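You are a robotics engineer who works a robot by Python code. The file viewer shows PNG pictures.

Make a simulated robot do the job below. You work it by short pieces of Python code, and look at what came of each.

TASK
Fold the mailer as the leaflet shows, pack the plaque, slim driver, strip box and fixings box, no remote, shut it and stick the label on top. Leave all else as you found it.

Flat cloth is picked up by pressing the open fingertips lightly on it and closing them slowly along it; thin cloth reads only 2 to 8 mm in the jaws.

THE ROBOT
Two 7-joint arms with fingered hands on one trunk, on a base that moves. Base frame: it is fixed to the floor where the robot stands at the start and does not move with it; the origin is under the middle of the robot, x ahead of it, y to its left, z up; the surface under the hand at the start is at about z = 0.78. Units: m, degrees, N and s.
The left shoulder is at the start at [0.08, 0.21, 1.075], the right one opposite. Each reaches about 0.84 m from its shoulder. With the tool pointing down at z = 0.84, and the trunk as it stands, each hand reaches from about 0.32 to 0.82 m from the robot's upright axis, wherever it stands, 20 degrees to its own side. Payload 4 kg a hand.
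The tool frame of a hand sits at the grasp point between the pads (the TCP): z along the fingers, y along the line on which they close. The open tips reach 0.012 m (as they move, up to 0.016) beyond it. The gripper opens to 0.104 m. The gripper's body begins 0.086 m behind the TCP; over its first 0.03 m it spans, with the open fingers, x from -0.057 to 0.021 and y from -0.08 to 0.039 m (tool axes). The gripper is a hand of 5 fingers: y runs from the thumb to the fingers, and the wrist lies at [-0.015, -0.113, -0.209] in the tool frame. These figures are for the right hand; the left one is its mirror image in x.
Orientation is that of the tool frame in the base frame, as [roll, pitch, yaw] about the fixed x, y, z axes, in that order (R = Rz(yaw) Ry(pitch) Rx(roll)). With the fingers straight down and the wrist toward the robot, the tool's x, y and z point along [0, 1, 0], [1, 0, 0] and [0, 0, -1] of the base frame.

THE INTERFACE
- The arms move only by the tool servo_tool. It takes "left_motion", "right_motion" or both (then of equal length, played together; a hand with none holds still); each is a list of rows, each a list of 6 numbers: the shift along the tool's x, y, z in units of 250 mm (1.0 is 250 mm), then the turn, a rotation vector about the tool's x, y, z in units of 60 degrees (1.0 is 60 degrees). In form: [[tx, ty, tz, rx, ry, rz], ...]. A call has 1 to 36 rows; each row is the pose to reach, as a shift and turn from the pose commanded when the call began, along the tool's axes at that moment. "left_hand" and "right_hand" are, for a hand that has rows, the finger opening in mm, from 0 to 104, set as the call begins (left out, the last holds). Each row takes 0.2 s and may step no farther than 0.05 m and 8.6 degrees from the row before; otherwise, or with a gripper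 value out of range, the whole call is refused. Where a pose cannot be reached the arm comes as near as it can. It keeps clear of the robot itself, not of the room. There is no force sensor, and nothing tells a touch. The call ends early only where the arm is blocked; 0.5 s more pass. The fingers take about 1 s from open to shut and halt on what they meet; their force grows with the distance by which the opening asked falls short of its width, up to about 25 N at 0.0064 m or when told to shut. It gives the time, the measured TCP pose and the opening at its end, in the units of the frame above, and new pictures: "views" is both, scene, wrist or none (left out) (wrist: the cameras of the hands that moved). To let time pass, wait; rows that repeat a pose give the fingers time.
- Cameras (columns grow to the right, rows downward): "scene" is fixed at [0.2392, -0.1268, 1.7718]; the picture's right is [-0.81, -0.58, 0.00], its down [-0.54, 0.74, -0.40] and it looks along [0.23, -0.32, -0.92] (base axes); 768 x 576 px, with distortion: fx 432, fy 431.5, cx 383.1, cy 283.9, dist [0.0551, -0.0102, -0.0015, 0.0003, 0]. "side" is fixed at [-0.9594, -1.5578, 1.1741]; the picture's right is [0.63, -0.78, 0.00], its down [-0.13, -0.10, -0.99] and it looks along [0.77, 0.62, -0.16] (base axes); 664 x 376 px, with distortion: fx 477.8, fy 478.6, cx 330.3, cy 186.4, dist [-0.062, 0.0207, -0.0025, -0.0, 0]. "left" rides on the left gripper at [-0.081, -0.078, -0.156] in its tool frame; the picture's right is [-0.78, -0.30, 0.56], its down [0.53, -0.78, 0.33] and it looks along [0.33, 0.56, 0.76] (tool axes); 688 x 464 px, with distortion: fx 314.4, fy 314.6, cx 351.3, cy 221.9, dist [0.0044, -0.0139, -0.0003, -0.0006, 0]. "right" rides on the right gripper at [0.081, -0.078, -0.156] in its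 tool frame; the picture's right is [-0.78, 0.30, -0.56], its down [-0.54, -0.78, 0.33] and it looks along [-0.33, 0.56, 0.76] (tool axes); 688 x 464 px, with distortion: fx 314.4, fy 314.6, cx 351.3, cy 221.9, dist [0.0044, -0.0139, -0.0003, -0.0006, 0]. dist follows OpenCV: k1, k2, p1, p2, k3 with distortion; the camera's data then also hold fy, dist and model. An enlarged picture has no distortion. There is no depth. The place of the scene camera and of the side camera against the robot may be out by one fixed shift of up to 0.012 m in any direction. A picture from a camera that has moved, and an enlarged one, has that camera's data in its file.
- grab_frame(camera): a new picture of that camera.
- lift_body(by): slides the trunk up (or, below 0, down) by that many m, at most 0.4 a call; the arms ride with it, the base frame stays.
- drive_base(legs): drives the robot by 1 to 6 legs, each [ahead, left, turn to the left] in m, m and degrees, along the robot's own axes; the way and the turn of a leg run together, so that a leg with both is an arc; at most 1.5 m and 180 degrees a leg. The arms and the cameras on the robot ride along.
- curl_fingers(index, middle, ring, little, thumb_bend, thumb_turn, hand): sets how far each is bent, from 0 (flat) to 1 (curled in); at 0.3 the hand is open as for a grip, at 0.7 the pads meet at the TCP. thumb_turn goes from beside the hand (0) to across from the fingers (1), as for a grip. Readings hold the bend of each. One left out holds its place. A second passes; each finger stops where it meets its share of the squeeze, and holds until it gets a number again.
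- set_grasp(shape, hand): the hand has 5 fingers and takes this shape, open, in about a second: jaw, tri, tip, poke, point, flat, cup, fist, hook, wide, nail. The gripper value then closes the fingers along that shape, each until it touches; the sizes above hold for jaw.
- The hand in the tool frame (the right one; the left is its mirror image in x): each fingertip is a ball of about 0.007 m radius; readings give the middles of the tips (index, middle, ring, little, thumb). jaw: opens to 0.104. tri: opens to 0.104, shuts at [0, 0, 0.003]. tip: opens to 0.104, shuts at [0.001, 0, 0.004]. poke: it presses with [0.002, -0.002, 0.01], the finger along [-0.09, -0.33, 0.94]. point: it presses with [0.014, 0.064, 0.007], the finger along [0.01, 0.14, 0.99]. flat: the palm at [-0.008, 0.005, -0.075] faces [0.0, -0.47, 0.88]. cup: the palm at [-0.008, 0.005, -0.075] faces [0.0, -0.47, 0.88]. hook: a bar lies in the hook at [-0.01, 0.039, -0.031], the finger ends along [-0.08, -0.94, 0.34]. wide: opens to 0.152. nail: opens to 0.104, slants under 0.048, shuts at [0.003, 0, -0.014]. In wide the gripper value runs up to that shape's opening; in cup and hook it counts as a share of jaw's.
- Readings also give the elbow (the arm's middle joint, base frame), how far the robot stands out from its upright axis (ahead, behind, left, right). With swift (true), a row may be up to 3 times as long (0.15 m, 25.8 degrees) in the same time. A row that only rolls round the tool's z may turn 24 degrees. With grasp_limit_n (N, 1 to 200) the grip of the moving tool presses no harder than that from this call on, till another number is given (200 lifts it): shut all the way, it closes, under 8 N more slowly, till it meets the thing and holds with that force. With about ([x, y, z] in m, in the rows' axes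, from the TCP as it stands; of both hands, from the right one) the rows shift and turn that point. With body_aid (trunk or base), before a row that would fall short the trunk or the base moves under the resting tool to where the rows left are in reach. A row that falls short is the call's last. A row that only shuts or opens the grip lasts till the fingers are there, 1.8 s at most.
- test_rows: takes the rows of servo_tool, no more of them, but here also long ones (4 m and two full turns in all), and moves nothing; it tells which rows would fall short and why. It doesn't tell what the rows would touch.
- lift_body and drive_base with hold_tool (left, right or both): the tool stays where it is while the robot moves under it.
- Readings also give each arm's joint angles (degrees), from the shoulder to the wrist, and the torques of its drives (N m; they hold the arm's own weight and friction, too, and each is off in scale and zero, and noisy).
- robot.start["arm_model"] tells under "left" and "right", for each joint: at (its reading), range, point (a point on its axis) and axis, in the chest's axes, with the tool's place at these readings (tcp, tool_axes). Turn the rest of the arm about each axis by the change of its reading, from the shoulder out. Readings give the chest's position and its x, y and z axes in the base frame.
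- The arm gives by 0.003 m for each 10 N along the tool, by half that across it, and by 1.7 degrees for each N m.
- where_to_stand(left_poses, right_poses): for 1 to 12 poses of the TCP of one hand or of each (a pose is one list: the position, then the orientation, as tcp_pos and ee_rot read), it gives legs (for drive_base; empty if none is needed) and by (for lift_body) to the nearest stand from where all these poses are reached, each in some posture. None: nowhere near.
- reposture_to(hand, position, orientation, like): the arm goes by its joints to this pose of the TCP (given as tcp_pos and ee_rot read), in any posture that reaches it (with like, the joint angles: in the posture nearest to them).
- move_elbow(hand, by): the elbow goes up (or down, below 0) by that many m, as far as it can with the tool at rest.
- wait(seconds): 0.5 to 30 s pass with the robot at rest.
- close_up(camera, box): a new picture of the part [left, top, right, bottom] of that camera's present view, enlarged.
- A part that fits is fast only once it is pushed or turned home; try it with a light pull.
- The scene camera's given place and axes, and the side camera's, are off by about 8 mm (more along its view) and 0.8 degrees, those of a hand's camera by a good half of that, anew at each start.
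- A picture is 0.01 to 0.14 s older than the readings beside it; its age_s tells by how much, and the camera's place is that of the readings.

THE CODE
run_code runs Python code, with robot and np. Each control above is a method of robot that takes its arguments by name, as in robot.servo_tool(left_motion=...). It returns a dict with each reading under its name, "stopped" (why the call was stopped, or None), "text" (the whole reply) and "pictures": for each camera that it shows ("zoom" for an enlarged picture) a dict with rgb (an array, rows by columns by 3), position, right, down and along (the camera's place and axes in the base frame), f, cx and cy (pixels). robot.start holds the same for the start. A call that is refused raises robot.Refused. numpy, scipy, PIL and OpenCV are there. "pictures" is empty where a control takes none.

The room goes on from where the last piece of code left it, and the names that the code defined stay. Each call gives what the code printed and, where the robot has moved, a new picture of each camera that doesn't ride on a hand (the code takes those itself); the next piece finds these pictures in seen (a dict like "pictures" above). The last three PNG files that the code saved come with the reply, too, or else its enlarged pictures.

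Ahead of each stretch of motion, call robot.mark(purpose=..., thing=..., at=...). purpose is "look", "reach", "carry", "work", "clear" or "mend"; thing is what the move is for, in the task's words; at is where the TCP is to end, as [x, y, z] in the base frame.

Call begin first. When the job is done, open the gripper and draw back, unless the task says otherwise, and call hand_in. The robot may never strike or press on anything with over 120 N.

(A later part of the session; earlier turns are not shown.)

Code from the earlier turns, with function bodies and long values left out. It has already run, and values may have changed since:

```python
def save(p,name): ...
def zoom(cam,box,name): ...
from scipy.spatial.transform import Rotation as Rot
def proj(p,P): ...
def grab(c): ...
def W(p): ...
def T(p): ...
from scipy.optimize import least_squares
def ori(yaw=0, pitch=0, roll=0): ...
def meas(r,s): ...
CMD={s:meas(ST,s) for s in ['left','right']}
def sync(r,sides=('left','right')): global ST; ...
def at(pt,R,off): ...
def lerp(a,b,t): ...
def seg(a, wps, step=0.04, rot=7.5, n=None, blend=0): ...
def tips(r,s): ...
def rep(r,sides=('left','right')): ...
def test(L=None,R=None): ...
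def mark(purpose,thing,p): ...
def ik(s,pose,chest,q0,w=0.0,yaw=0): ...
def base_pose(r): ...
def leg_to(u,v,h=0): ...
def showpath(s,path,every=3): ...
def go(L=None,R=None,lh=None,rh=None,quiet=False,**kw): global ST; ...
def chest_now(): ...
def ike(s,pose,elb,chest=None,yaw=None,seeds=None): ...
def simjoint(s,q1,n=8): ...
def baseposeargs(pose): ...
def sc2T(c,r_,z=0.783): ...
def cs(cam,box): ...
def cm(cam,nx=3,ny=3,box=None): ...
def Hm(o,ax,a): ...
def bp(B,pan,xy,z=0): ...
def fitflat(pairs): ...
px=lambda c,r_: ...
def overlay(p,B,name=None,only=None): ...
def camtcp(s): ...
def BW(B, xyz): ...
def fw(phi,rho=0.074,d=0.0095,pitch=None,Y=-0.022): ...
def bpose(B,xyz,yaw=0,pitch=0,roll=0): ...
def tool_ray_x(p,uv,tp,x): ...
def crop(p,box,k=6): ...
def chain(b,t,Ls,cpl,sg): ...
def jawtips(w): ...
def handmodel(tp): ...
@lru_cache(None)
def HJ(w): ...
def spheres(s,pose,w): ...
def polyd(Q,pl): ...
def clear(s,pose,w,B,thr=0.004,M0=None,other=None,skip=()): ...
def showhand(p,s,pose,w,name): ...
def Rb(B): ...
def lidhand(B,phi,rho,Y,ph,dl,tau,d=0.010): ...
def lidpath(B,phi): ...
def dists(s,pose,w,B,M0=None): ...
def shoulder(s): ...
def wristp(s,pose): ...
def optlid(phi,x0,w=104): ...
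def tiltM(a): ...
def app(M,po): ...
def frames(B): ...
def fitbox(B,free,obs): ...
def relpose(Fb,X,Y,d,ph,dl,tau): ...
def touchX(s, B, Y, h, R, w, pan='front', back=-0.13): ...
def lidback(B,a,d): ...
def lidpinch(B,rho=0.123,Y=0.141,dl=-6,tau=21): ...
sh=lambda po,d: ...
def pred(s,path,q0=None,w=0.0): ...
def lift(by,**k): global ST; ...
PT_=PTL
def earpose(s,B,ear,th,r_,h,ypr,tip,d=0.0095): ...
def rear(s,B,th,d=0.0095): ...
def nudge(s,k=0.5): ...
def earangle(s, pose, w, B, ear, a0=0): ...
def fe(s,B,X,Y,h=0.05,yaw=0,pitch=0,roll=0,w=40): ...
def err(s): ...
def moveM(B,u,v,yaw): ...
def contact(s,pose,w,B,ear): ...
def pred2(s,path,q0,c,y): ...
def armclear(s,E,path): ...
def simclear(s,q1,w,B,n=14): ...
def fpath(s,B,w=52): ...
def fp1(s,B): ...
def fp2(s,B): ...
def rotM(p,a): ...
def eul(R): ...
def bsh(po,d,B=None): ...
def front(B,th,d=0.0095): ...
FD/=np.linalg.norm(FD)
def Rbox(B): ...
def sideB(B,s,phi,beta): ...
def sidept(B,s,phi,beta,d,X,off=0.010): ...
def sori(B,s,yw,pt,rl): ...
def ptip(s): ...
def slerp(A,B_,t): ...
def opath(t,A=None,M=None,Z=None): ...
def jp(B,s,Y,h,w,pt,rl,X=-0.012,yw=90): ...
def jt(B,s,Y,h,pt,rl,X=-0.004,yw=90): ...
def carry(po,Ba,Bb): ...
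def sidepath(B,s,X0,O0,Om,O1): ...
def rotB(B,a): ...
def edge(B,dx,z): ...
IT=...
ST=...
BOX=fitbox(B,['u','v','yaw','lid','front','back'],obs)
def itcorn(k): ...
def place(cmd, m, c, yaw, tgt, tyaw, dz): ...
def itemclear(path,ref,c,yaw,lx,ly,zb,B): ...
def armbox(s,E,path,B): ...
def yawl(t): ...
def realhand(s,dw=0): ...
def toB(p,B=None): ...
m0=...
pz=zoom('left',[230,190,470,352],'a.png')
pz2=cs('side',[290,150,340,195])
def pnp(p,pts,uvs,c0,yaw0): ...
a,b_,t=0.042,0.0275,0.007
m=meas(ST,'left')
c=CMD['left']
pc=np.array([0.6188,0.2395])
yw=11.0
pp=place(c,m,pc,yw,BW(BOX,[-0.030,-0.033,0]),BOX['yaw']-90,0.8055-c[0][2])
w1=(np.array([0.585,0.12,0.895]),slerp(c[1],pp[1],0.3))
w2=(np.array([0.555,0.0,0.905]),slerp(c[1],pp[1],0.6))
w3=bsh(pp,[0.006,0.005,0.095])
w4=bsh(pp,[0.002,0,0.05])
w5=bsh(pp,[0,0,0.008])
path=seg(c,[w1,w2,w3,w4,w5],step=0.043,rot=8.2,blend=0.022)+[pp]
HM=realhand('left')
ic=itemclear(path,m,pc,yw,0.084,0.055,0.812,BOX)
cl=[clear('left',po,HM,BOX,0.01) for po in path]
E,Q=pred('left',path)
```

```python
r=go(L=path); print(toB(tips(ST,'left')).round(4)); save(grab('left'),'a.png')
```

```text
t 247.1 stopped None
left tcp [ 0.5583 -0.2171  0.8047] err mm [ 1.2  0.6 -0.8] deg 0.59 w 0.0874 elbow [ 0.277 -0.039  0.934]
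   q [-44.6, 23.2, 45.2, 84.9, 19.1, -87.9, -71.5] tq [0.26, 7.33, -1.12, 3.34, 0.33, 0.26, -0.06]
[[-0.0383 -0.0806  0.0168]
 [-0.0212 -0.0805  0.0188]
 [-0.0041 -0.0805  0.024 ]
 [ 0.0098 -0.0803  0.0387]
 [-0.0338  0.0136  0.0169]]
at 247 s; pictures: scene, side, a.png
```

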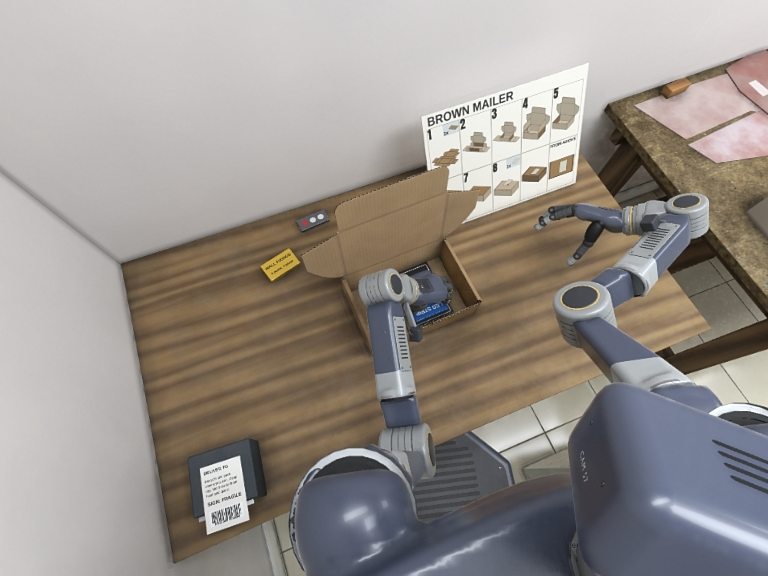

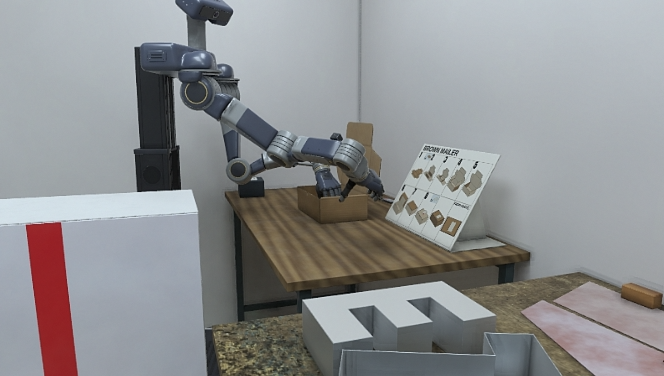

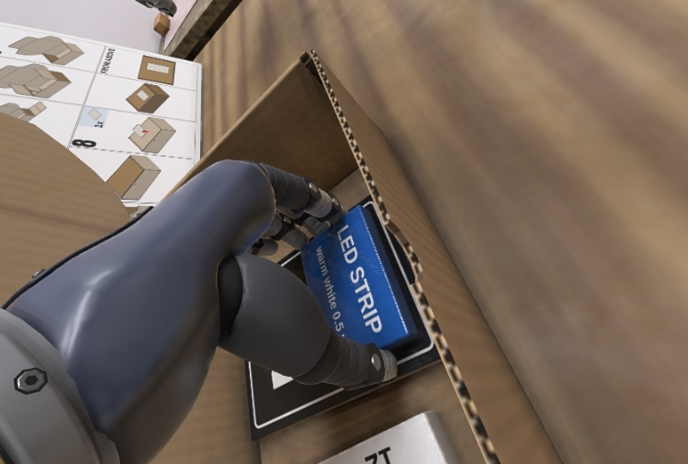

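```python
c=CMD['left']; r=go(L=[c],lh=97,quiet=True)
I=IT['fix']; gf=(np.array([0.8015,0.0745,0.7915]),ori(I['yaw']-90,0.5,15)); pre=(gf[0]+[-0.006,0.004,0.038],gf[1])
up=[bsh(c,[0,0,0.02]),bsh(c,[0.002,0,0.055]),bsh(c,[0.003,0.004,0.088])]
mid=ori(-55,0,18)
path=up+seg(up[-1],[bsh(c,[0.003,0.04,0.102]),(np.array([0.585,0.10,0.895]),mid),(np.array([0.72,0.155,0.86]),slerp(mid,gf[1],0.6)),pre],step=0.045,rot=8.2,blend=0.04)
cl=[clear('left',po,100,BOX,0.012) for po in path+[gf]]; print(cl)
E,Q=pred('left',path+[gf]); print(np.c_[Q.round(0),E.round(2)][::3],Q[-1].round(0),armclear('left',E,path),armbox('left',E,path+[gf],BOX)); test(path+[gf])
```

```text
['', '', '', '', '', '', '', '', '', '', '', '', '', '', '', '', 'indexT/table:0 middleT/table:4 ringT/table:12 thumbT/table:1']
[[ -44.     25.     45.     87.     19.    -91.    -70.      0.      0.28   -0.04    0.94]
 [ -38.     30.     44.     99.     16.   -108.    -69.      0.      0.31   -0.06    0.95]
 [ -31.     20.     53.    112.     19.   -108.    -74.      0.      0.29   -0.01    0.93]
 [ -18.     17.     61.    114.     22.   -103.    -84.      0.      0.29    0.      0.93]
 [   8.     39.     50.     81.     11.   -101.   -105.      0.      0.41    0.02    0.97]
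 [  12.     52.     44.     46.      6.    -85.   -109.      0.      0.46    0.04    1.02]] [  14.   52.   44.   37.    7.  -78. -112.    0.] {'crate': np.float64(0.394), 'wallL': np.float64(0.17), 'holder': np.float64(0.162), 'table': np.float64(0.081)} 0.073
every row is in reach
left fingertips at the last pose, as now bent (base frame): [[0.699, -0.412, 0.787], [0.714, -0.418, 0.791], [0.729, -0.424, 0.8], [0.739, -0.42, 0.817], [0.735, -0.317, 0.788]]
at 248 s; pictures: scene, side
```

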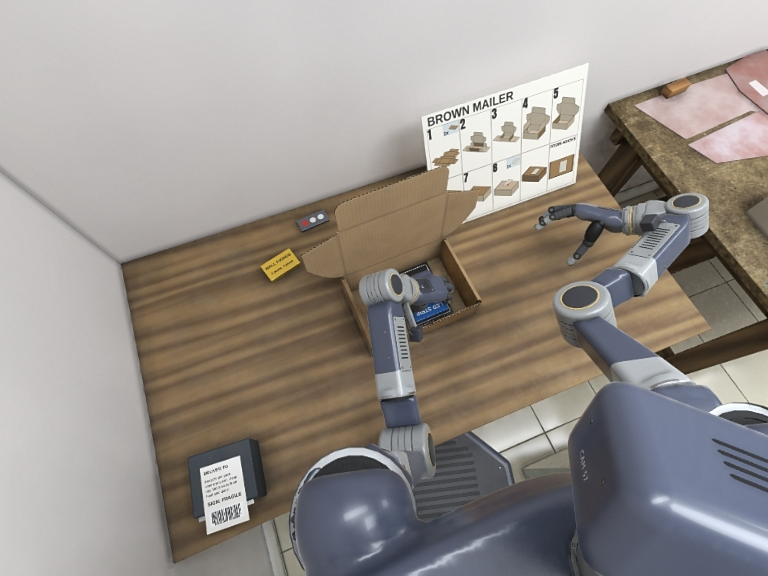

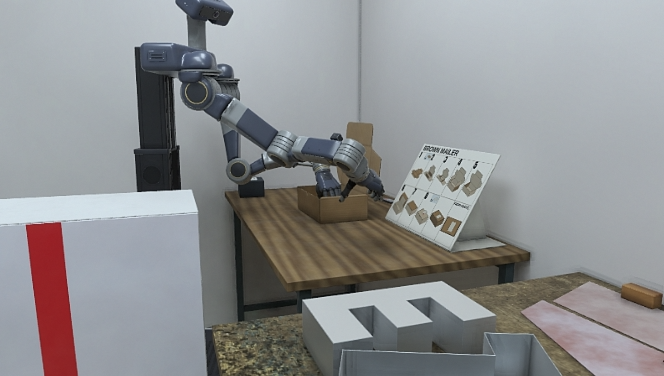

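```python
mark('reach','fixings box',gf[0]); r=go(L=path,lh=103)
pl=grab('left'); save(pl,'a.png'); print(proj(pl,W(itcorn('fix'))).round(0))
```

```text
t 252.8 stopped None
left tcp [0.7969 0.0793 0.832 ] err mm [1.4 0.8 2.5] deg 0.49 w 0.1029 elbow [0.463 0.036 1.021]
   q [12.0, 52.1, 43.3, 47.0, 6.8, -85.2, -108.4] tq [-0.13, 13.85, -1.33, 4.96, 0.89, 0.13, 0.02]
[[382. 359.]
 [346. 252.]
 [388. 213.]
 [440. 326.]]
at 253 s; pictures: scene, side, a.png
```

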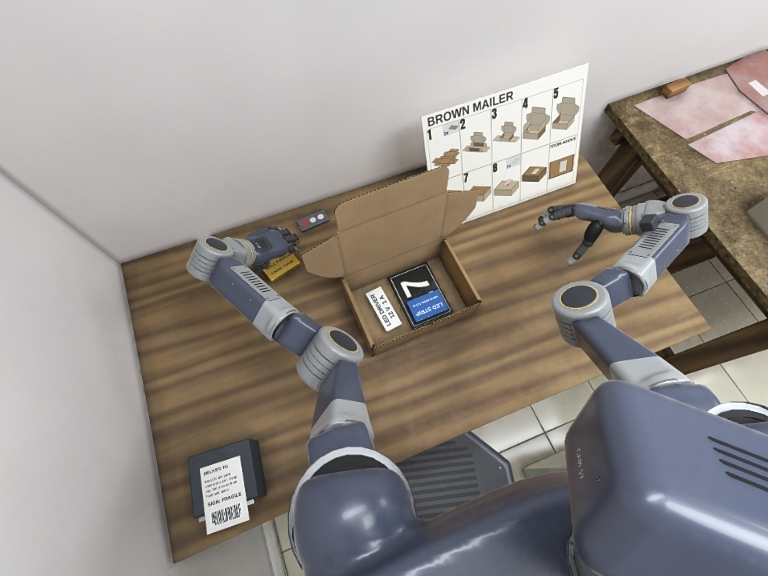

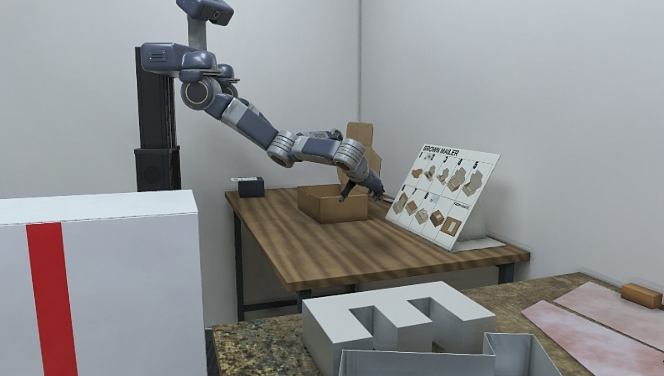

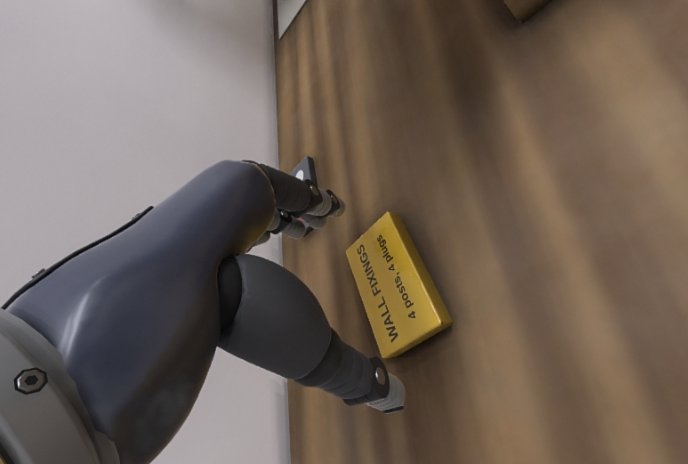

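```python
gf=(np.array([0.8005,0.076,0.791]),gf[1])
r=go(L=[lerp(CMD['left'],gf,0.55),lerp(CMD['left'],gf,0.9),gf],quiet=True); tp=tips(ST,'left'); print(tp.round(4))
if tp[[0,4],2].max()<0.7925:
    r=go(L=[gf],lh=0,grasp_limit_n=14,quiet=True); print(tips(ST,'left').round(4)); m0=meas(ST,'left'); print(m0[0])
    mark('carry','fixings box',BW(BOX,[0.04,-0.033,0.025]))
    r=go(L=[(gf[0]+d,gf[1]) for d in np.array([[0,0,0.006],[-0.001,0.002,0.018],[-0.005,0.01,0.038]])]); print(r['left_fingertips'])
pl=grab('left'); save(pl,'a.png'); pz=zoom('left',[230,190,470,352],'b.png')
```

```text
[[0.8122 0.0168 0.7879]
 [0.827  0.023  0.7902]
 [0.8433 0.0264 0.7979]
 [0.8521 0.0299 0.8205]
 [0.7858 0.1335 0.79  ]]
[[0.809  0.0291 0.7879]
 [0.8252 0.0322 0.7911]
 [0.8381 0.0419 0.7998]
 [0.8524 0.0294 0.8224]
 [0.7895 0.1217 0.7897]]
[0.80144694 0.0755447  0.7924    ]
t 257.2 stopped None
left tcp [0.7954 0.0877 0.8303] err mm [-0.1  1.7  1.3] deg 0.45 w 0.0793 elbow [0.467 0.036 1.026]
   q [12.7, 52.5, 44.5, 46.4, 5.9, -85.4, -109.7] tq [0.59, 14.5, -1.55, 4.45, 0.82, 0.0, 0.0]
[[-0.006, 0.0468, 0.0034], [0.0107, 0.048, 0.0046], [0.0283, 0.0408, -0.0004], [0.0432, 0.0513, -0.0165], [-0.0016, -0.0476, 0.0028]]
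at 257 s; pictures: scene, side, a.png, b.png
```

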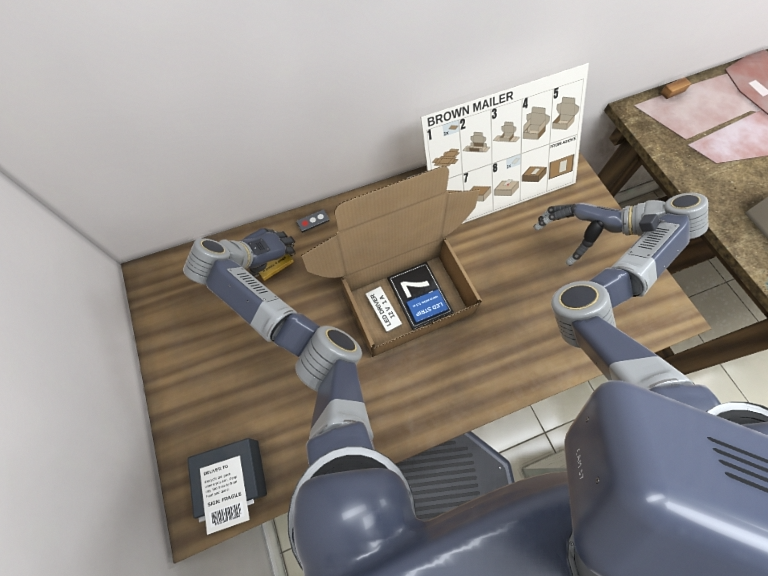

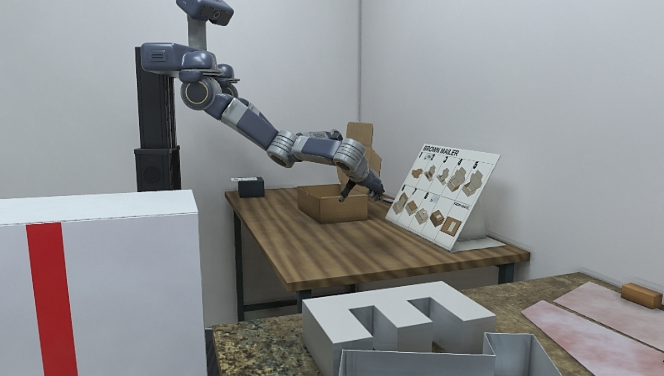

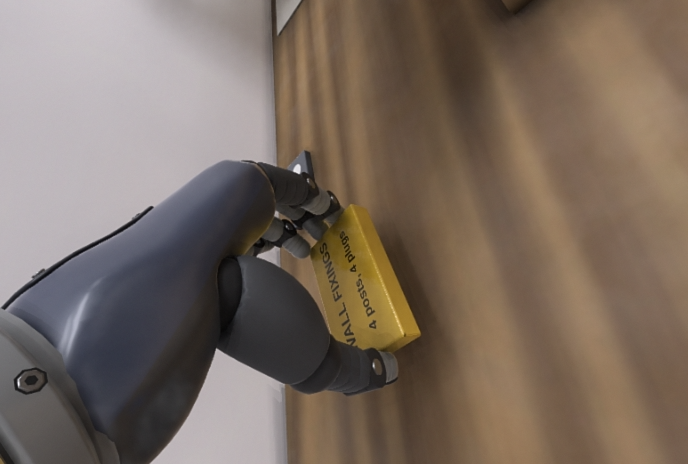

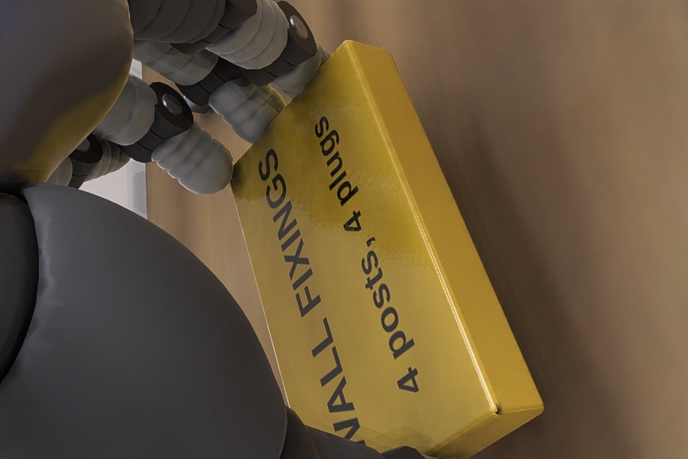

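```python
a,b_,t=0.0254,0.0423,0.0075
x=pnp(pz,[(a,-b_,t),(-a,-b_,t),(-a,b_,t),(-a,-b_,-t),(-a,b_,-t)],[(231,172),(348,39),(497,411),(389,51),(544,408)],[0.797,0.089,0.825],15)
m=meas(ST,'left'); c=CMD['left']; pc=x[:2]; yw=x[3]
pp=place(c,m,pc,yw,BW(BOX,[0.040,-0.033,0]),BOX['yaw'],0.8055-c[0][2]); print(eul(pp[1]),toB(pp[0]))
mid=ori(-62,0,15)
w0=(np.array([0.72,0.16,0.87]),slerp(c[1],mid,0.6)); w1=(np.array([0.59,0.11,0.90]),mid); w2=(np.array([0.585,-0.04,0.908]),slerp(mid,pp[1],0.4)); w3=bsh(pp,[-0.022,0.005,0.098]); w4=bsh(pp,[-0.004,0,0.05]); w5=bsh(pp,[0,0,0.008])
path=seg(c,[w0,w1,w2,w3,w4,w5],step=0.043,rot=8.2,blend=0.028)+[pp]; HM=realhand('left')
ic=itemclear(path,m,pc,yw,0.051,0.085,0.818,BOX); cl=[clear('left',po,HM,BOX,0.008) for po in path]; print(ic,cl)
E,Q=pred('left',path); print(np.abs(Q[:,5]).max(),armclear('left',E,path),armbox('left',E,path,BOX))
if not any(cl) and np.abs(Q[:,5]).max()<114.5 and max(abs(x[4]),abs(x[5]))<8:
    r=go(L=path); print(toB(tips(ST,'left')).round(4)); save(grab('left'),'a.png')
```

```text
[ 0.7981  0.09    0.8238 15.4918  1.8819 -0.2569] [-2.  -2.7 -3.4  1.8 -3.2  0.8  4.5  2.2  4.1 -2.1]
[-88.8   0.5  15. ] [ 0.03678781 -0.03454188  0.0225    ]
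['fL:122', 'fL:118', 'fL:112', 'fL:97', 'fL:93', 'fL:88', 'fL:65', 'oL:35', 'sL:19', 'sL:20', 'sL:19', 'iL:35', 'lid:49', 'lid:43', 'back:28', 'back:22', 'back:22'] ['', '', '', '', '', '', '', '', '', '', '', '', '', '', '', '', '']
112.13992447992146 {'crate': np.float64(0.4), 'wallL': np.float64(0.156), 'holder': np.float64(0.165), 'table': np.float64(0.085)} 0.059
t 261.1 stopped None
left tcp [ 0.6284 -0.2168  0.8062] err mm [0.6 0.4 0.7] deg 0.19 w 0.0794 elbow [ 0.296 -0.053  0.946]
   q [-40.2, 27.7, 44.5, 79.3, 14.9, -78.1, -83.4] tq [0.27, 8.6, -0.99, 5.0, 0.6, 0.26, -0.02]
[[ 0.0329 -0.082   0.018 ]
 [ 0.0486 -0.0823  0.0218]
 [ 0.0644 -0.0751  0.0311]
 [ 0.0741 -0.0813  0.0482]
 [ 0.0369  0.0134  0.0198]]
at 261 s; pictures: scene, side, a.png
```

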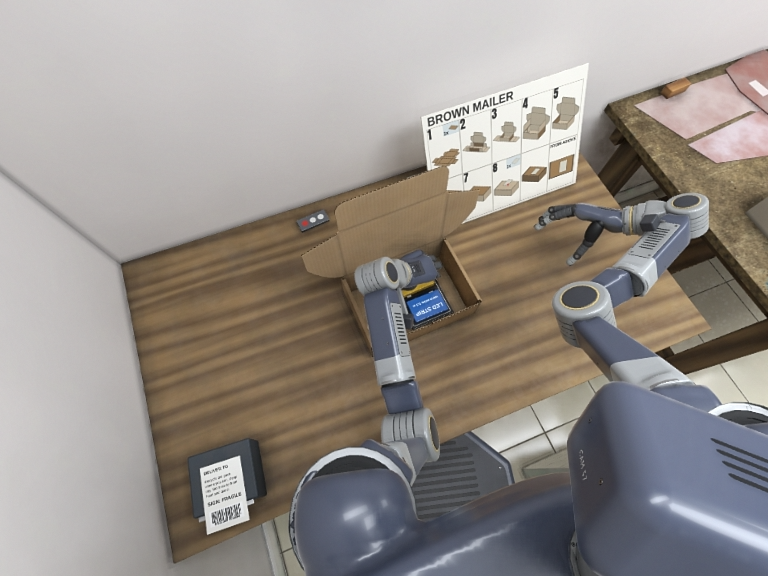

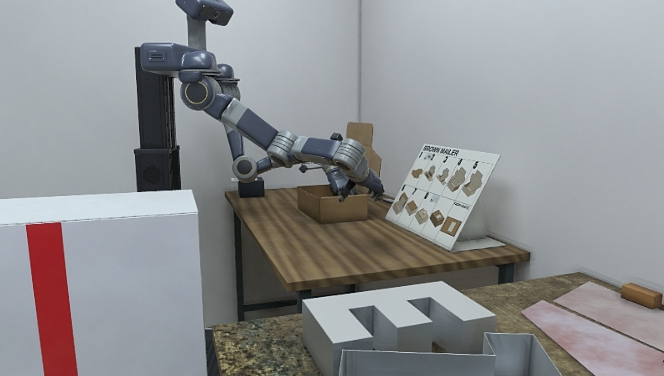

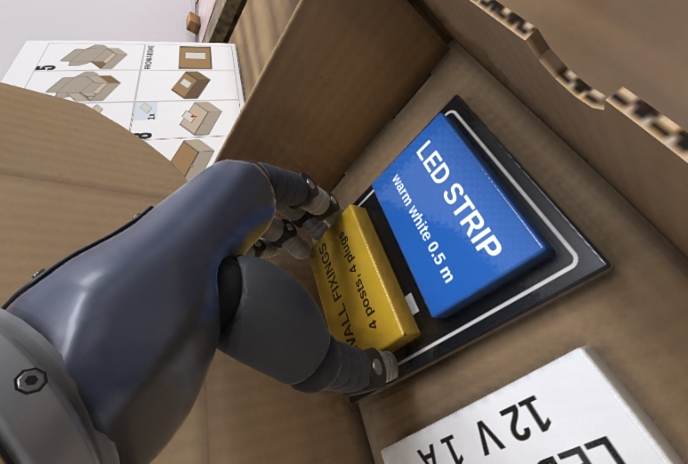

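```python
c=bsh(CMD['left'],[0,0,-0.001]); r=go(L=[c],lh=98,quiet=True)
up=[bsh(c,[-0.001,0,0.02]),bsh(c,[-0.008,0,0.055]),bsh(c,[-0.02,0.004,0.09]),bsh(c,[-0.04,0.025,0.115])]
up+=seg(up[-1],[(BW(BOX,[-0.03,0.10,0.15]),ori(-55,5,5))],step=0.04)
print([clear('left',po,98,BOX,0.008) for po in up])
mark('clear','fixings box',up[-1][0]); r=go(L=up)
ps=cs('scene',[290,160,530,360]); overlay(ps,BOX,'a.png'); save(ps,'b.png')
```

```text
['', '', '', '', '', '', '', '', '']
t 264.2 stopped None
left tcp [ 0.557  -0.0828  0.9338] err mm [-0.1  1.8  0.8] deg 0.26 w 0.0959 elbow [ 0.258 -0.016  0.931]
   q [-46.6, 17.7, 59.7, 121.6, 16.1, -101.0, -50.0] tq [0.5, 5.81, -1.27, 4.01, 0.51, 0.56, -0.09]
at 264 s; pictures: scene, side, a.png, b.png
```

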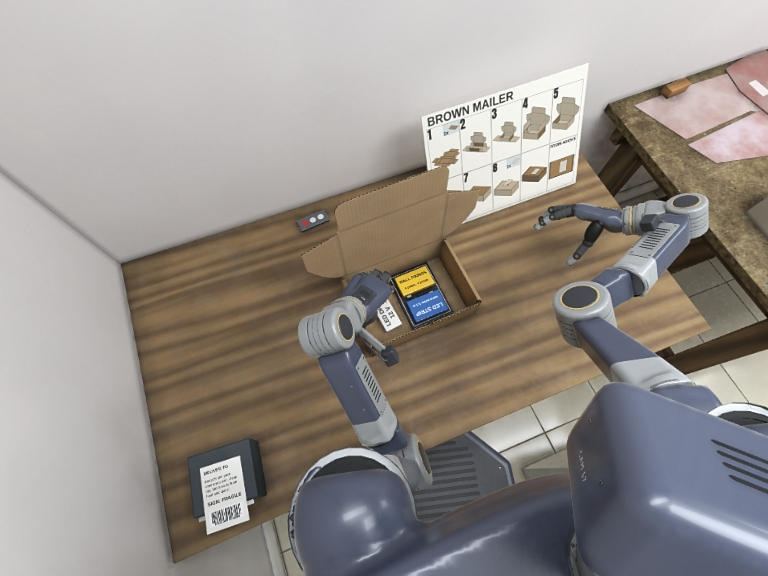

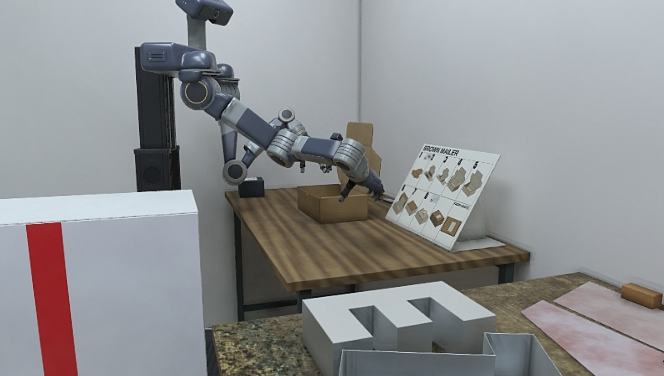

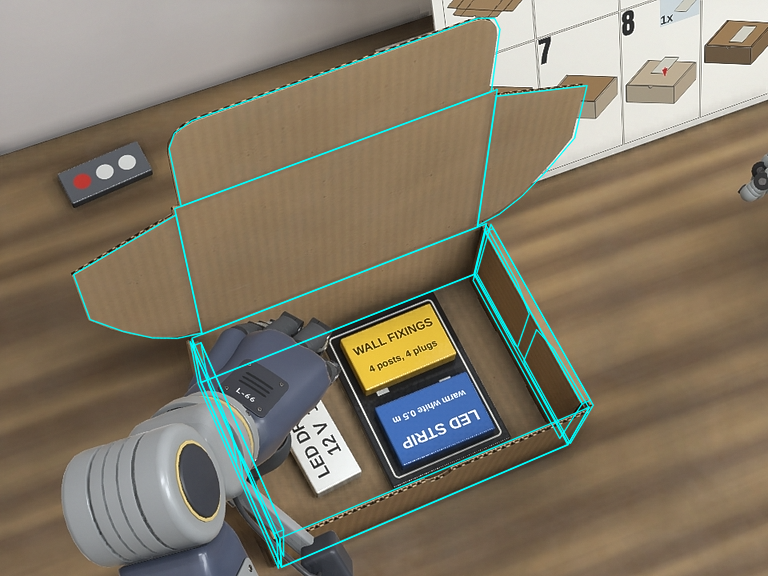

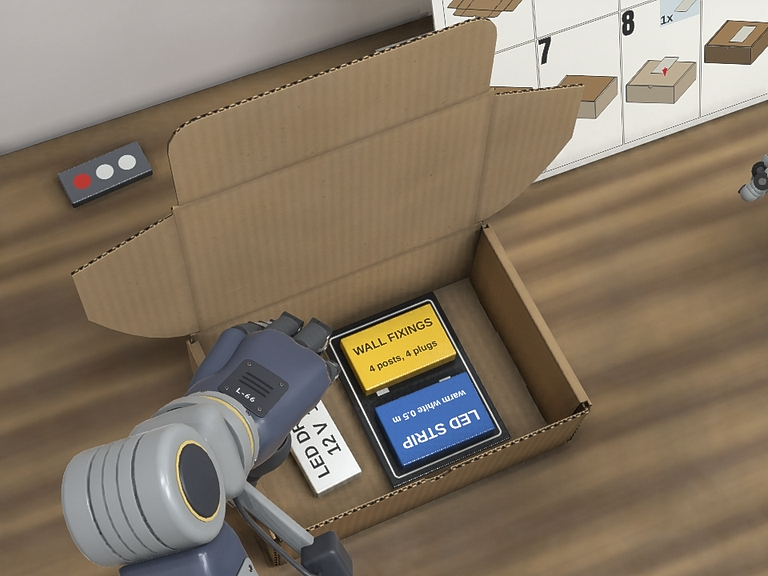

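```python
def lidB(B,phi,th=None,f=None):
    b=dict(B); b['lid']=phi+(90-B['back'])
    if th is not None: b['tuck']=th
    if f is not None: b['fL']=b['fR']=f
    return b
def tuckpose(B,phi,th,pt,Y=0.004,r=0.055):
    return at(bp(lidB(B,phi,th),'tuck',(0.3443+r,Y),-0.0015),ori(B['yaw'],pt,0),[0,-0.002,0.003])
TK=[(-6.2,0,-2),(-6,4,6),(-6,10,14),(-6,17,22),(-6.5,26,29.5),(-7,36,37),(-8,47,44.5),(-9,58,52),(-10,69,59),(-11,80,65),(-12,90,70),(-13,99,74)]
def flappose(B,s,phi,th,yw,pt,rl,rho=0.124,l=0.022,gap=0.0):
    g=1 if s=='left' else -1; b=lidB(B,phi,None,th); R=sori(B,s,yw,pt,rl); d=R@(FD*[-g,1,1]); k='fL' if s=='left' else 'fR'; F=frames(b)[k]
    E=bp(b,k,(0.1751+rho,g*0.2012),-0.0015); e=F[:3,0]; n=np.cross(d,e); n/=np.linalg.norm(n)
    if n@(Rbox(B)@[0.5,g,0])<0: n=-n
    tip=E+n*(0.0092+gap)+d*l; q=(tip-F[:3,3])@F[:3,:3]
    if d@F[:3,2]>0: q[2]=-0.0015-0.0085-gap; tip=F[:3,3]+F[:3,:3]@q
    return at(tip,R,ptip(s))
FK=[(-6,0,18,42,22),(-3,5,18,42,22),(0,12,15,42,22),(1,21,10,42,22),(1,32,5,42,22),(0,44,0,42,22),(0,56,0,42,22),(0,68,0,42,22),(1,79,0,42,23),(3,88,0,41,24),(5,94,0,40,25)]
LK=[(11,94,0,37,26),(18,94,0,33,27),(25,93,0,29,28),(32,92,0,25,30),(39,91.5,0,21,31),(46,91,0,17,33)]
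CH=np.array([-0.02,-0.122,1.335]); 
def pred2(s,path,q0,ch=None,yaw=0,w=0.0):
    q=np.array(q0,float); E=[];Q=[]
    for po in path:
        q,e,pts=ik(s,po,CH if ch is None else ch,q,w,yaw); E.append(pts[3]); Q.append(np.r_[q,e])
    return np.array(E),np.array(Q)
def afterdrive(po,u,v,h,dz):
    (u0,v0),h0=base_pose(ST); Rz=Rot.from_euler('z',h-h0,degrees=True).as_matrix(); return (Rz@(po[0]-[u0,v0,0])+[u,v,dz],Rz@po[1])
R1=afterdrive(CMD['right'],-0.02,-0.125,0,0.118); L1=afterdrive(CMD['left'],-0.02,-0.125,0,0.118); print(R1[0],eul(R1[1]),L1[0],eul(L1[1]))
tk=[tuckpose(BOX,*k) for k in TK]; pre=(tk[0][0]+[0,0,0.045],tk[0][1])
ap=seg(R1,[(np.array([0.60,-0.27,1.16]),slerp(R1[1],pre[1],0.7)),pre,tk[0]],step=0.045,blend=0.03)
print([clear('right',po,50,BOX,0.015) for po in ap])
print([clear('right',po,4,lidB(BOX,k[0],k[1]),0.012,skip=('tuck',)) for po,k in zip(tk,TK)])
Bt=dict(BOX); Bt['tuck']=63
fl={s:[flappose(Bt,s,*k) for k in FK+LK] for s in ('left','right')}
for k,a,b in zip(FK+LK,fl['left'],fl['right']): print(k[:2],toB(a[0]+a[1]@ptip('left')).round(3),clear('left',a,PT_,lidB(Bt,k[0],63,k[1]),0.012,other=('right',b,PT_)))
ex=[tuckpose(BOX,-8,72,62)]; ex.append(sh(ex[0],[0,0,-0.05]))
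f0=flappose(Bt,'right',*FK[0],gap=0.015); tr=seg(ex[-1],[(bsh(f0,[-0.06,-0.03,0.01])[0],slerp(ex[-1][1],f0[1],0.9)),f0],step=0.045,blend=0.02)
allr=ap+tk+ex+tr+fl['right']; E,Q=pred2('right',allr,ST['right_joint angles']); print(len(ap),len(tr)); print(np.c_[Q.round(0),E.round(2)][::2])
f0L=flappose(Bt,'left',*FK[0],gap=0.015); alll=seg(L1,[f0L],step=0.045)+fl['left']; E,Q=pred2('left',alll,ST['left_joint angles']); print(np.c_[Q.round(0),E.round(2)][::2])
```

```text
[ 0.52605993 -0.39506844  1.031     ] [27.6  5.  40. ] [0.40834385 0.02604135 1.051     ] [-39.7   5.    5. ]
['', '', '', '', '', '', '', '', '']
['', '', '', '', '', '', '', '', '', '', '', '']
(-6, 0) [0.123 0.195 0.197] indexM/fL:2 indexT/fL:2 thumbT/fL:10
(-3, 5) [0.11  0.195 0.198] indexM/fL:2 indexT/fL:2 thumbT/fL:11
(0, 12) [0.095 0.194 0.198] indexM/fL:2 indexT/fL:2 thumbT/fL:12
(1, 21) [0.081 0.193 0.198] indexM/fL:2 indexT/fL:2 thumbT/fL:12
(1, 32) [0.068 0.188 0.198] indexM/fL:1 indexT/fL:2 thumbT/fL:12
(0, 44) [0.057 0.18  0.198] indexM/fL:1 indexT/fL:2 thumbT/fL:12
(0, 56) [0.046 0.168 0.198] indexP/fL:12 indexM/fL:1 indexT/fL:2
(0, 68) [0.038 0.154 0.198] indexM/fL:2 indexT/fL:0
(1, 79) [0.032 0.144 0.197] indexM/fL:5 indexT/fL:0
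(3, 88) [0.026 0.135 0.194] indexM/fL:7 indexT/fL:0
(5, 94) [0.02  0.128 0.191] indexM/fL:9 indexT/fL:0
(11, 94) [0.008 0.128 0.181] indexM/fL:9 indexT/fL:0
(18, 94) [-0.004  0.128  0.168] indexM/fL:9 indexT/fL:0
(25, 93) [-0.015  0.129  0.154] indexM/fL:9 indexT/fL:0
(32, 92) [-0.024  0.13   0.14 ] indexM/fL:9 indexT/fL:0
(39, 91.5) [-0.033  0.131  0.123] indexM/fL:9 indexT/fL:0
(46, 91) [-0.051  0.131  0.094] indexM/fL:12 indexT/fL:9 indexT/eFL:5 indexM/oL:12 indexT/oL:-1 thumbT/oL:11 indexM/sL:10 indexT/sL:-4 thumbT/sL:10 indexT/iL:0
9 9
[[  -3.     59.     65.     64.     -0.   -110.    -52.      0.      0.31   -0.3     1.17]
 [ -17.     62.     58.     76.     -8.   -103.    -39.      0.      0.3    -0.24    1.18]
 [ -25.     67.     47.     74.    -22.    -95.    -25.      0.      0.3    -0.2     1.2 ]
 [ -26.     72.     40.     53.    -31.    -80.    -10.      0.      0.3    -0.2     1.23]
 [ -24.     73.     36.     34.    -37.    -66.      3.      0.      0.31   -0.2     1.23]
 [ -29.     65.     37.     49.    -34.    -63.     -0.      0.      0.28   -0.19    1.2 ]
 [ -36.     50.     37.     68.    -28.    -50.     -2.      0.      0.23   -0.19    1.13]
 [ -42.     37.     38.     76.    -26.    -32.      3.      0.      0.18   -0.21    1.09]
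 [ -53.     31.     52.     75.    -34.     -6.     10.      0.      0.13   -0.21    1.07]
 [ -58.     32.     65.     65.    -31.     21.      2.      0.      0.12   -0.19    1.08]
 [ -51.     33.     65.     52.    -31.     41.     -0.      0.      0.14   -0.2     1.08]
 [ -76.     27.     76.     84.    -28.      8.      2.      0.      0.07   -0.2     1.07]
 [ -38.     11.     40.     83.    -88.     12.     84.      0.      0.09   -0.29    1.04]
 [ -19.     18.     43.     73.    -99.     40.     92.      0.      0.13   -0.29    1.05]
 [   5.     30.     41.     53.   -108.     63.     89.      0.      0.2    -0.33    1.07]
 [  29.     54.     34.      4.   -117.     66.     73.      0.      0.27   -0.44    1.15]
 [  26.     56.     35.      2.   -117.     63.     74.     12.      0.28   -0.42    1.15]
 [  20.     45.     36.     22.   -116.     67.     82.      0.      0.25   -0.39    1.11]
 [   4.     29.     40.     50.   -109.     59.     92.      0.      0.19   -0.33    1.06]
 [  -7.     18.     42.     63.   -102.     49.     97.      0.      0.14   -0.31    1.05]
 [ -11.     14.     41.     67.    -99.     46.     98.      0.      0.11   -0.31    1.04]
 [ -13.     11.     40.     69.    -99.     45.    102.      0.      0.1    -0.31    1.04]
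 [ -13.      8.     39.     73.   -106.     48.    113.      0.      0.08   -0.31    1.04]
 [ -12.      7.     40.     73.   -114.     53.    122.      0.      0.08   -0.31    1.04]
 [ -10.      6.     41.     70.   -118.     57.    125.      0.      0.07   -0.31    1.04]]
[[ -45.     20.     62.    113.     20.    -92.    -52.      0.      0.11    0.01    1.05]
 [ -37.     26.     65.     93.     30.    -79.    -63.      0.      0.15    0.      1.06]
 [ -24.     35.     67.     68.     39.    -70.    -78.      0.      0.2     0.      1.09]
 [  -3.     47.     68.     29.     46.    -61.   -101.      0.      0.27    0.06    1.12]
 [ -11.     42.     71.     41.     48.    -64.    -97.      0.      0.25    0.03    1.11]
 [ -30.     35.     80.     58.     56.    -58.    -92.      0.      0.19   -0.01    1.09]
 [ -54.     32.     95.     70.     63.    -45.    -93.      0.      0.14   -0.05    1.08]
 [ -64.     33.    101.     73.     65.    -42.    -94.      0.      0.11   -0.07    1.08]
 [ -69.     33.    104.     74.     65.    -42.    -93.      0.      0.1    -0.07    1.09]
 [ -73.     33.    108.     77.     61.    -43.    -86.      0.      0.09   -0.08    1.09]
 [ -77.     33.    113.     81.     50.    -46.    -74.      0.      0.08   -0.08    1.09]
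 [ -76.     33.    114.     80.     42.    -50.    -65.      0.      0.08   -0.08    1.09]]
at 264 s; pictures: none, as the robot has not moved
```

```python
TK=[(-6.2,0,-2),(-6,4,6),(-6,10,14),(-6,17,22),(-6.5,26,29),(-7,36,35),(-8,47,41),(-9,59,46),(-10,72,50)]
TK2=[(-10,82,50),(-10.5,92,50),(-11,100,50)]
def tuckpress(B,phi,th,pt,w,Y=0.004,r=0.057):
    return at(bp(lidB(B,phi,th),'tuck',(0.3443+r,Y),-0.0015-0.0082),ori(B['yaw'],pt,0),[0,w/2000+0.0072,0.004])
def flapface(B,s,phi,th,yw,pt,rl,rho,r):
    g=1 if s=='left' else -1; b=lidB(B,phi,None,th)
    return at(bp(b,'fL' if g>0 else 'fR',(0.1751+rho,g*(0.1225+r)),-0.010),sori(B,s,yw,pt,rl),ptip(s))
FK=[(-6,0,15,42,22),(-3,5,15,42,22),(0,12,13,42,22),(1,21,9,42,22),(1,32,4,42,22),(0,44,0,42,22),(0,56,0,42,22),(0,68,0,42,22),(1,79,0,41,23),(3,88,0,39,24),(5,94,0,37,25)]
LK=[(11,94,0,32,26),(18,94,0,27,27),(25,93,0,22,28),(32,92,0,17,30),(39,91.5,0,12,31),(46,91,0,7,33)]
def flappaths(B,rho=0.124):
    out={}
    for s in ('left','right'):
        a=[flappose(B,s,*k,rho=rho) for k in FK]; F=frames(lidB(B,FK[-1][0],None,FK[-1][1]))['fL' if s=='left' else 'fR']; q=(a[-1][0]+a[-1][1]@ptip(s)-F[:3,3])@F[:3,:3]
        out[s]=a+[flapface(B,s,*k,q[0]-0.1751,abs(q[1])-0.1225) for k in LK]; print(s,'rho,r',round(q[0]-0.1751,3),round(abs(q[1])-0.1225,3))
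    return out
fl=flappaths(Bt)
for k,a,b in list(zip(FK+LK,fl['left'],fl['right']))[8:]: print(k[:2],toB(a[0]+a[1]@ptip('left')).round(3),clear('left',a,PT_,lidB(Bt,k[0],63,k[1]),0.012,other=('right',b,PT_)))
for st in [(0.035,-0.125,0,1.27)]:
    CH=np.array([st[0],st[1],st[3]]); dz=st[3]-chest_now()[0][2]
    R1=afterdrive(CMD['right'],*st[:3],dz); L1=afterdrive(CMD['left'],*st[:3],dz); print(R1[0],L1[0])
    tk=[tuckpose(BOX,*k,r=0.058) for k in TK]+[tuckpress(BOX,*k,22) for k in TK2]; pre=(tk[0][0]+[0,0,0.045],tk[0][1])
    ap=seg(R1,[(np.array([0.60,-0.27,1.16]),slerp(R1[1],pre[1],0.7)),pre,tk[0]],step=0.045,blend=0.03)
    ex=[tuckpress(BOX,-8,65,50,22)]; ex.append(sh(ex[0],[0,0,-0.045]))
    f0=flappose(Bt,'right',*FK[0],gap=0.015); tr=seg(ex[-1],[(bsh(f0,[-0.06,-0.03,0.01])[0],slerp(ex[-1][1],f0[1],0.9)),f0],step=0.045,blend=0.02)
    allr=ap+tk+ex+tr+fl['right']; E,Q=pred2('right',allr,ST['right_joint angles']); print(np.c_[Q.round(0),E.round(2)][::2])
    f0L=flappose(Bt,'left',*FK[0],gap=0.015); alll=seg(L1,[f0L],step=0.045)+fl['left']; E,Q=pred2('left',alll,ST['left_joint angles']); print(np.c_[Q.round(0),E.round(2)][::2])
```

```text
left rho,r 0.109 0.06
right rho,r 0.109 0.06
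(1, 79) [0.032 0.144 0.197] indexM/fL:5 indexT/fL:0
(3, 88) [0.025 0.135 0.194] indexM/fL:7 indexT/fL:0
(5, 94) [0.02  0.128 0.191] indexM/fL:8 indexT/fL:0
(11, 94) [0.009 0.128 0.183] indexM/fL:9 indexT/fL:0
(18, 94) [-0.002  0.128  0.172] indexM/fL:9 indexT/fL:0
(25, 93) [-0.011  0.129  0.16 ] indexM/fL:9 indexT/fL:0
(32, 92) [-0.019  0.13   0.148] indexM/fL:9 indexT/fL:0 thumbT/fL:11
(39, 91.5) [-0.026  0.131  0.134] indexM/fL:9 indexT/fL:0 thumbT/fL:11
(46, 91) [-0.03   0.131  0.119] indexM/fL:10 indexT/fL:0 thumbT/fL:11
[ 0.58105993 -0.39506844  0.965     ] [0.46334385 0.02604135 0.985     ]
[[  -4.     58.     65.     66.      0.   -113.    -52.      0.      0.36   -0.3     1.11]
 [ -16.     62.     59.     83.     -7.   -113.    -41.      0.      0.36   -0.24    1.12]
 [ -25.     67.     47.     88.    -19.   -112.    -30.      0.      0.35   -0.21    1.14]
 [ -30.     71.     38.     77.    -28.   -101.    -17.      0.      0.35   -0.18    1.16]
 [ -30.     75.     33.     57.    -35.    -88.     -3.      0.      0.35   -0.18    1.18]
 [ -31.     71.     33.     56.    -35.    -83.     -2.      0.      0.35   -0.18    1.16]
 [ -38.     57.     33.     77.    -30.    -73.     -3.      0.      0.3    -0.18    1.09]
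 [ -43.     43.     33.     90.    -26.    -59.     -0.      0.      0.25   -0.19    1.04]
 [ -48.     30.     34.     96.    -27.    -43.      7.      0.      0.2    -0.22    1.  ]
 [ -54.     21.     39.     96.    -37.    -27.     21.      0.      0.16   -0.25    0.99]
 [ -59.     16.     42.     96.    -44.    -25.     31.      0.      0.14   -0.27    0.98]
 [ -56.     19.     39.     98.    -38.    -28.     24.      0.      0.15   -0.26    0.98]
 [ -50.     11.     37.    108.    -16.    -31.     10.      0.      0.13   -0.3     0.97]
 [ -31.      8.     38.    104.     37.    -34.    -33.      0.      0.13   -0.31    0.97]
 [ -14.     15.     44.     91.     62.    -54.    -61.      0.      0.17   -0.3     0.98]
 [   6.     27.     44.     70.     63.    -75.    -74.      0.      0.24   -0.33    1.  ]
 [  13.     41.     41.     45.     59.    -74.    -82.      0.      0.3    -0.36    1.03]
 [   9.     35.     42.     54.     60.    -75.    -79.      0.      0.27   -0.34    1.02]
 [   1.     25.     44.     69.     65.    -70.    -73.      0.      0.23   -0.32    0.99]
 [ -11.     10.     44.     84.     71.    -52.    -66.      0.      0.15   -0.31    0.97]
 [ -16.      3.     41.     89.     74.    -46.    -63.      0.      0.11   -0.32    0.97]
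 [ -18.     -0.     40.     93.     72.    -44.    -56.      0.      0.09   -0.33    0.97]
 [ -18.     -2.     40.     97.     63.    -49.    -44.      0.      0.09   -0.33    0.97]
 [ -17.     -1.     41.     99.     54.    -59.    -33.      0.      0.09   -0.33    0.97]
 [ -16.      1.     42.     98.     48.    -69.    -26.      0.      0.1    -0.32    0.97]]
[[-45.    19.    62.   115.    20.   -94.   -51.     0.     0.16   0.01   0.98]
 [-40.    23.    67.   102.    30.   -82.   -57.     0.     0.19   0.     0.99]
 [-34.    29.    70.    86.    40.   -74.   -67.     0.     0.22  -0.01   1.  ]
 [-24.    37.    72.    66.    49.   -68.   -80.     0.     0.26  -0.     1.03]
 [-31.    33.    75.    73.    52.   -67.   -77.     0.     0.24  -0.01   1.01]
 [-50.    26.    86.    84.    56.   -59.   -73.     0.     0.18  -0.03   1.  ]
 [-75.    31.   109.    93.    55.   -48.   -75.     0.     0.14  -0.07   1.02]
 [-84.    35.   115.    96.    55.   -46.   -78.     0.     0.12  -0.09   1.03]
 [-87.    38.   118.    98.    51.   -47.   -75.     0.     0.11  -0.1    1.04]
 [-87.    41.   120.   102.    40.   -52.   -65.     0.     0.11  -0.12   1.05]
 [-86.    44.   120.   106.    28.   -60.   -55.     0.     0.11  -0.13   1.06]
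 [-82.    44.   119.   106.    19.   -68.   -47.     0.     0.13  -0.13   1.06]]
at 264 s; pictures: none, as the robot has not moved
```

```python
(u0,v0),h0=base_pose(ST)
for t in np.linspace(0,1,6):
    st=(u0+(0.035-u0)*t,v0+(-0.125-v0)*t,h0*(1-t))
    print(clear('right',afterdrive(CMD['right'],*st,0.053),90,BOX,0.03),'|',clear('left',afterdrive(CMD['left'],*st,0.053),98,BOX,0.03))
mark('reach','mailer lid front tuck',tk[0][0])
r=lift(0.053)
leg=leg_to(0.035,-0.125,0); print(leg)
ST=robot.drive_base(legs=[leg]); print(ST['stopped'],base_pose(ST)); sync(ST); rep(ST)
ps=cs('scene',[290,160,530,360]); overlay(ps,BOX,'a.png'); pd=cs('side',[300,110,420,230]); overlay(pd,BOX,'b.png')
```

```text
| 
 | 
 | 
 | 
 | 
 | 
t 265.5 stopped None
left tcp [ 0.5568 -0.0842  0.9862] err mm [-0.2  0.4  0.2] deg 0.18 w 0.0959 elbow [ 0.262 -0.022  0.983]
   q [-47.0, 18.0, 59.9, 121.7, 15.5, -101.0, -49.8] tq [0.57, 5.54, -1.03, 4.96, 0.66, 0.52, -0.1]
right tcp [ 0.559  -0.522   0.9636] err mm [-0.5 -0.1 -2.4] deg 0.24 w 0.0889 elbow [ 0.366 -0.408  1.101]
   q [3.7, 57.3, 66.2, 55.3, 1.8, -112.3, -57.8] tq [0.66, 13.55, -2.37, 3.36, 1.09, -0.3, -0.13]
[-0.06760291899786951, -0.01693027932184933, 15.300000000000006]
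None (array([ 0.03548628, -0.131365  ]), np.float64(-0.10000000000000142))
t 267.4 stopped None
left tcp [0.4629 0.0281 0.9856] err mm [0. 0. 0.] deg 0.0 w 0.0959 elbow [0.161 0.008 0.982]
   q [-46.9, 17.9, 60.0, 121.7, 15.5, -101.0, -49.9] tq [0.79, 5.87, -1.51, 4.15, 0.47, 0.68, -0.06]
right tcp [ 0.58   -0.3946  0.9643] err mm [0. 0. 0.] deg 0.0 w 0.0889 elbow [ 0.362 -0.336  1.103]
   q [3.6, 57.3, 66.2, 55.3, 1.8, -112.3, -57.7] tq [1.49, 13.43, -2.28, 3.0, 1.05, -0.12, -0.13]
at 267 s; pictures: scene, side, a.png, b.png
```

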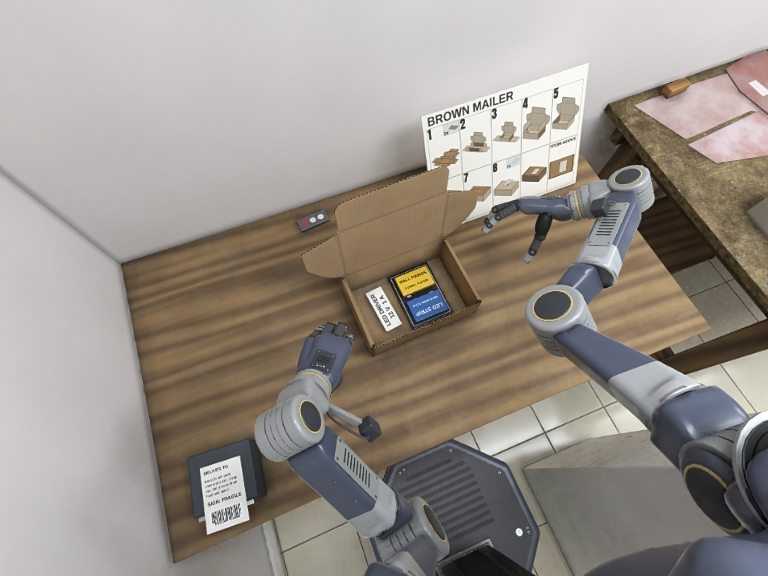

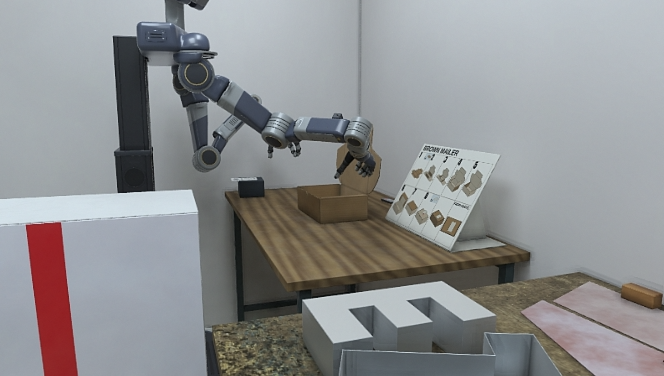

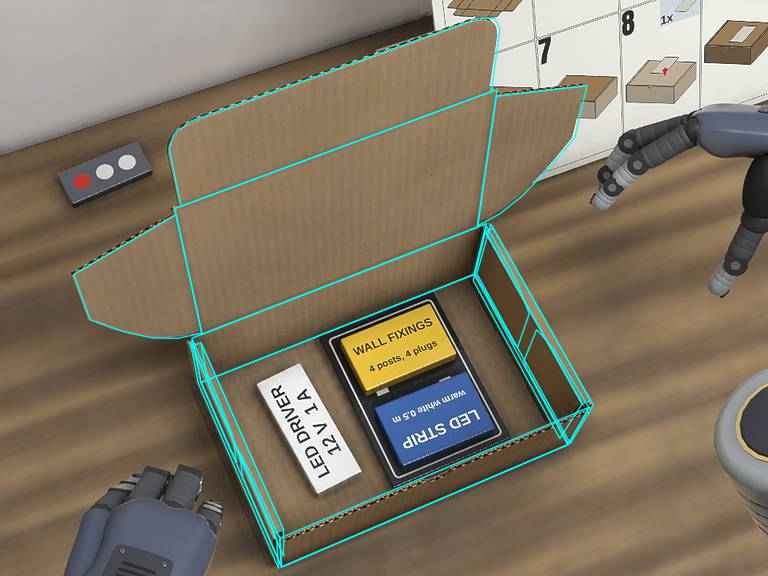

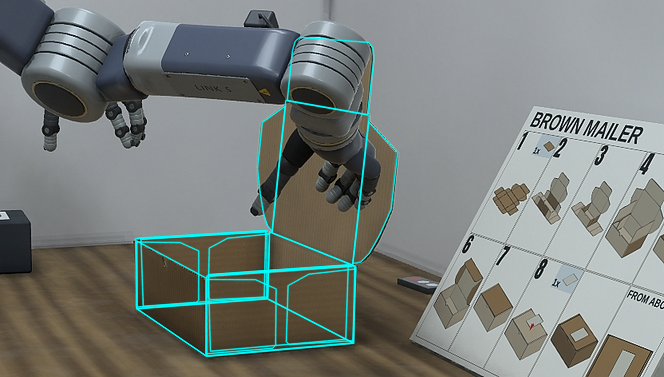

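```python
BOX['v']+=0.001; Bt=dict(BOX); Bt['tuck']=63
tk=[tuckpose(BOX,*k,r=0.058) for k in TK]; pre=(tk[0][0]+[0,0,0.045],tk[0][1])
ap=seg(CMD['right'],[(np.array([0.61,-0.28,1.15]),ori(8,10,10)),pre,tk[0]],step=0.045,blend=0.03)
f0L=flappose(Bt,'left',*FK[0],gap=0.015); wl=bsh(f0L,[-0.035,0.035,0.0]); pL=seg(CMD['left'],[wl],step=0.04)
print([clear('right',po,50,BOX,0.012) for po in ap]); print([clear('left',po,98,BOX,0.02) for po in pL]); print(clear('left',wl,PT_,BOX,0.03))
E,Q=pred('right',ap); print(np.abs(Q[:,5]).max()); test(pL,ap+tk[1:])
```

```text
['', '', '', '', '', '', '', '', '']
['', '', '', '', '', '', '']

112.15009444474698
every row is in reach
left fingertips at the last pose, as now bent (base frame): [[0.612, -0.305, 0.968], [0.626, -0.297, 0.963], [0.641, -0.287, 0.962], [0.649, -0.266, 0.968], [0.558, -0.241, 0.892]]
right fingertips at the last pose, as now bent (base frame): [[0.496, -0.513, 1.106], [0.487, -0.528, 1.106], [0.477, -0.542, 1.109], [0.457, -0.548, 1.12], [0.434, -0.484, 1.026]]
at 267 s; pictures: scene, side
```

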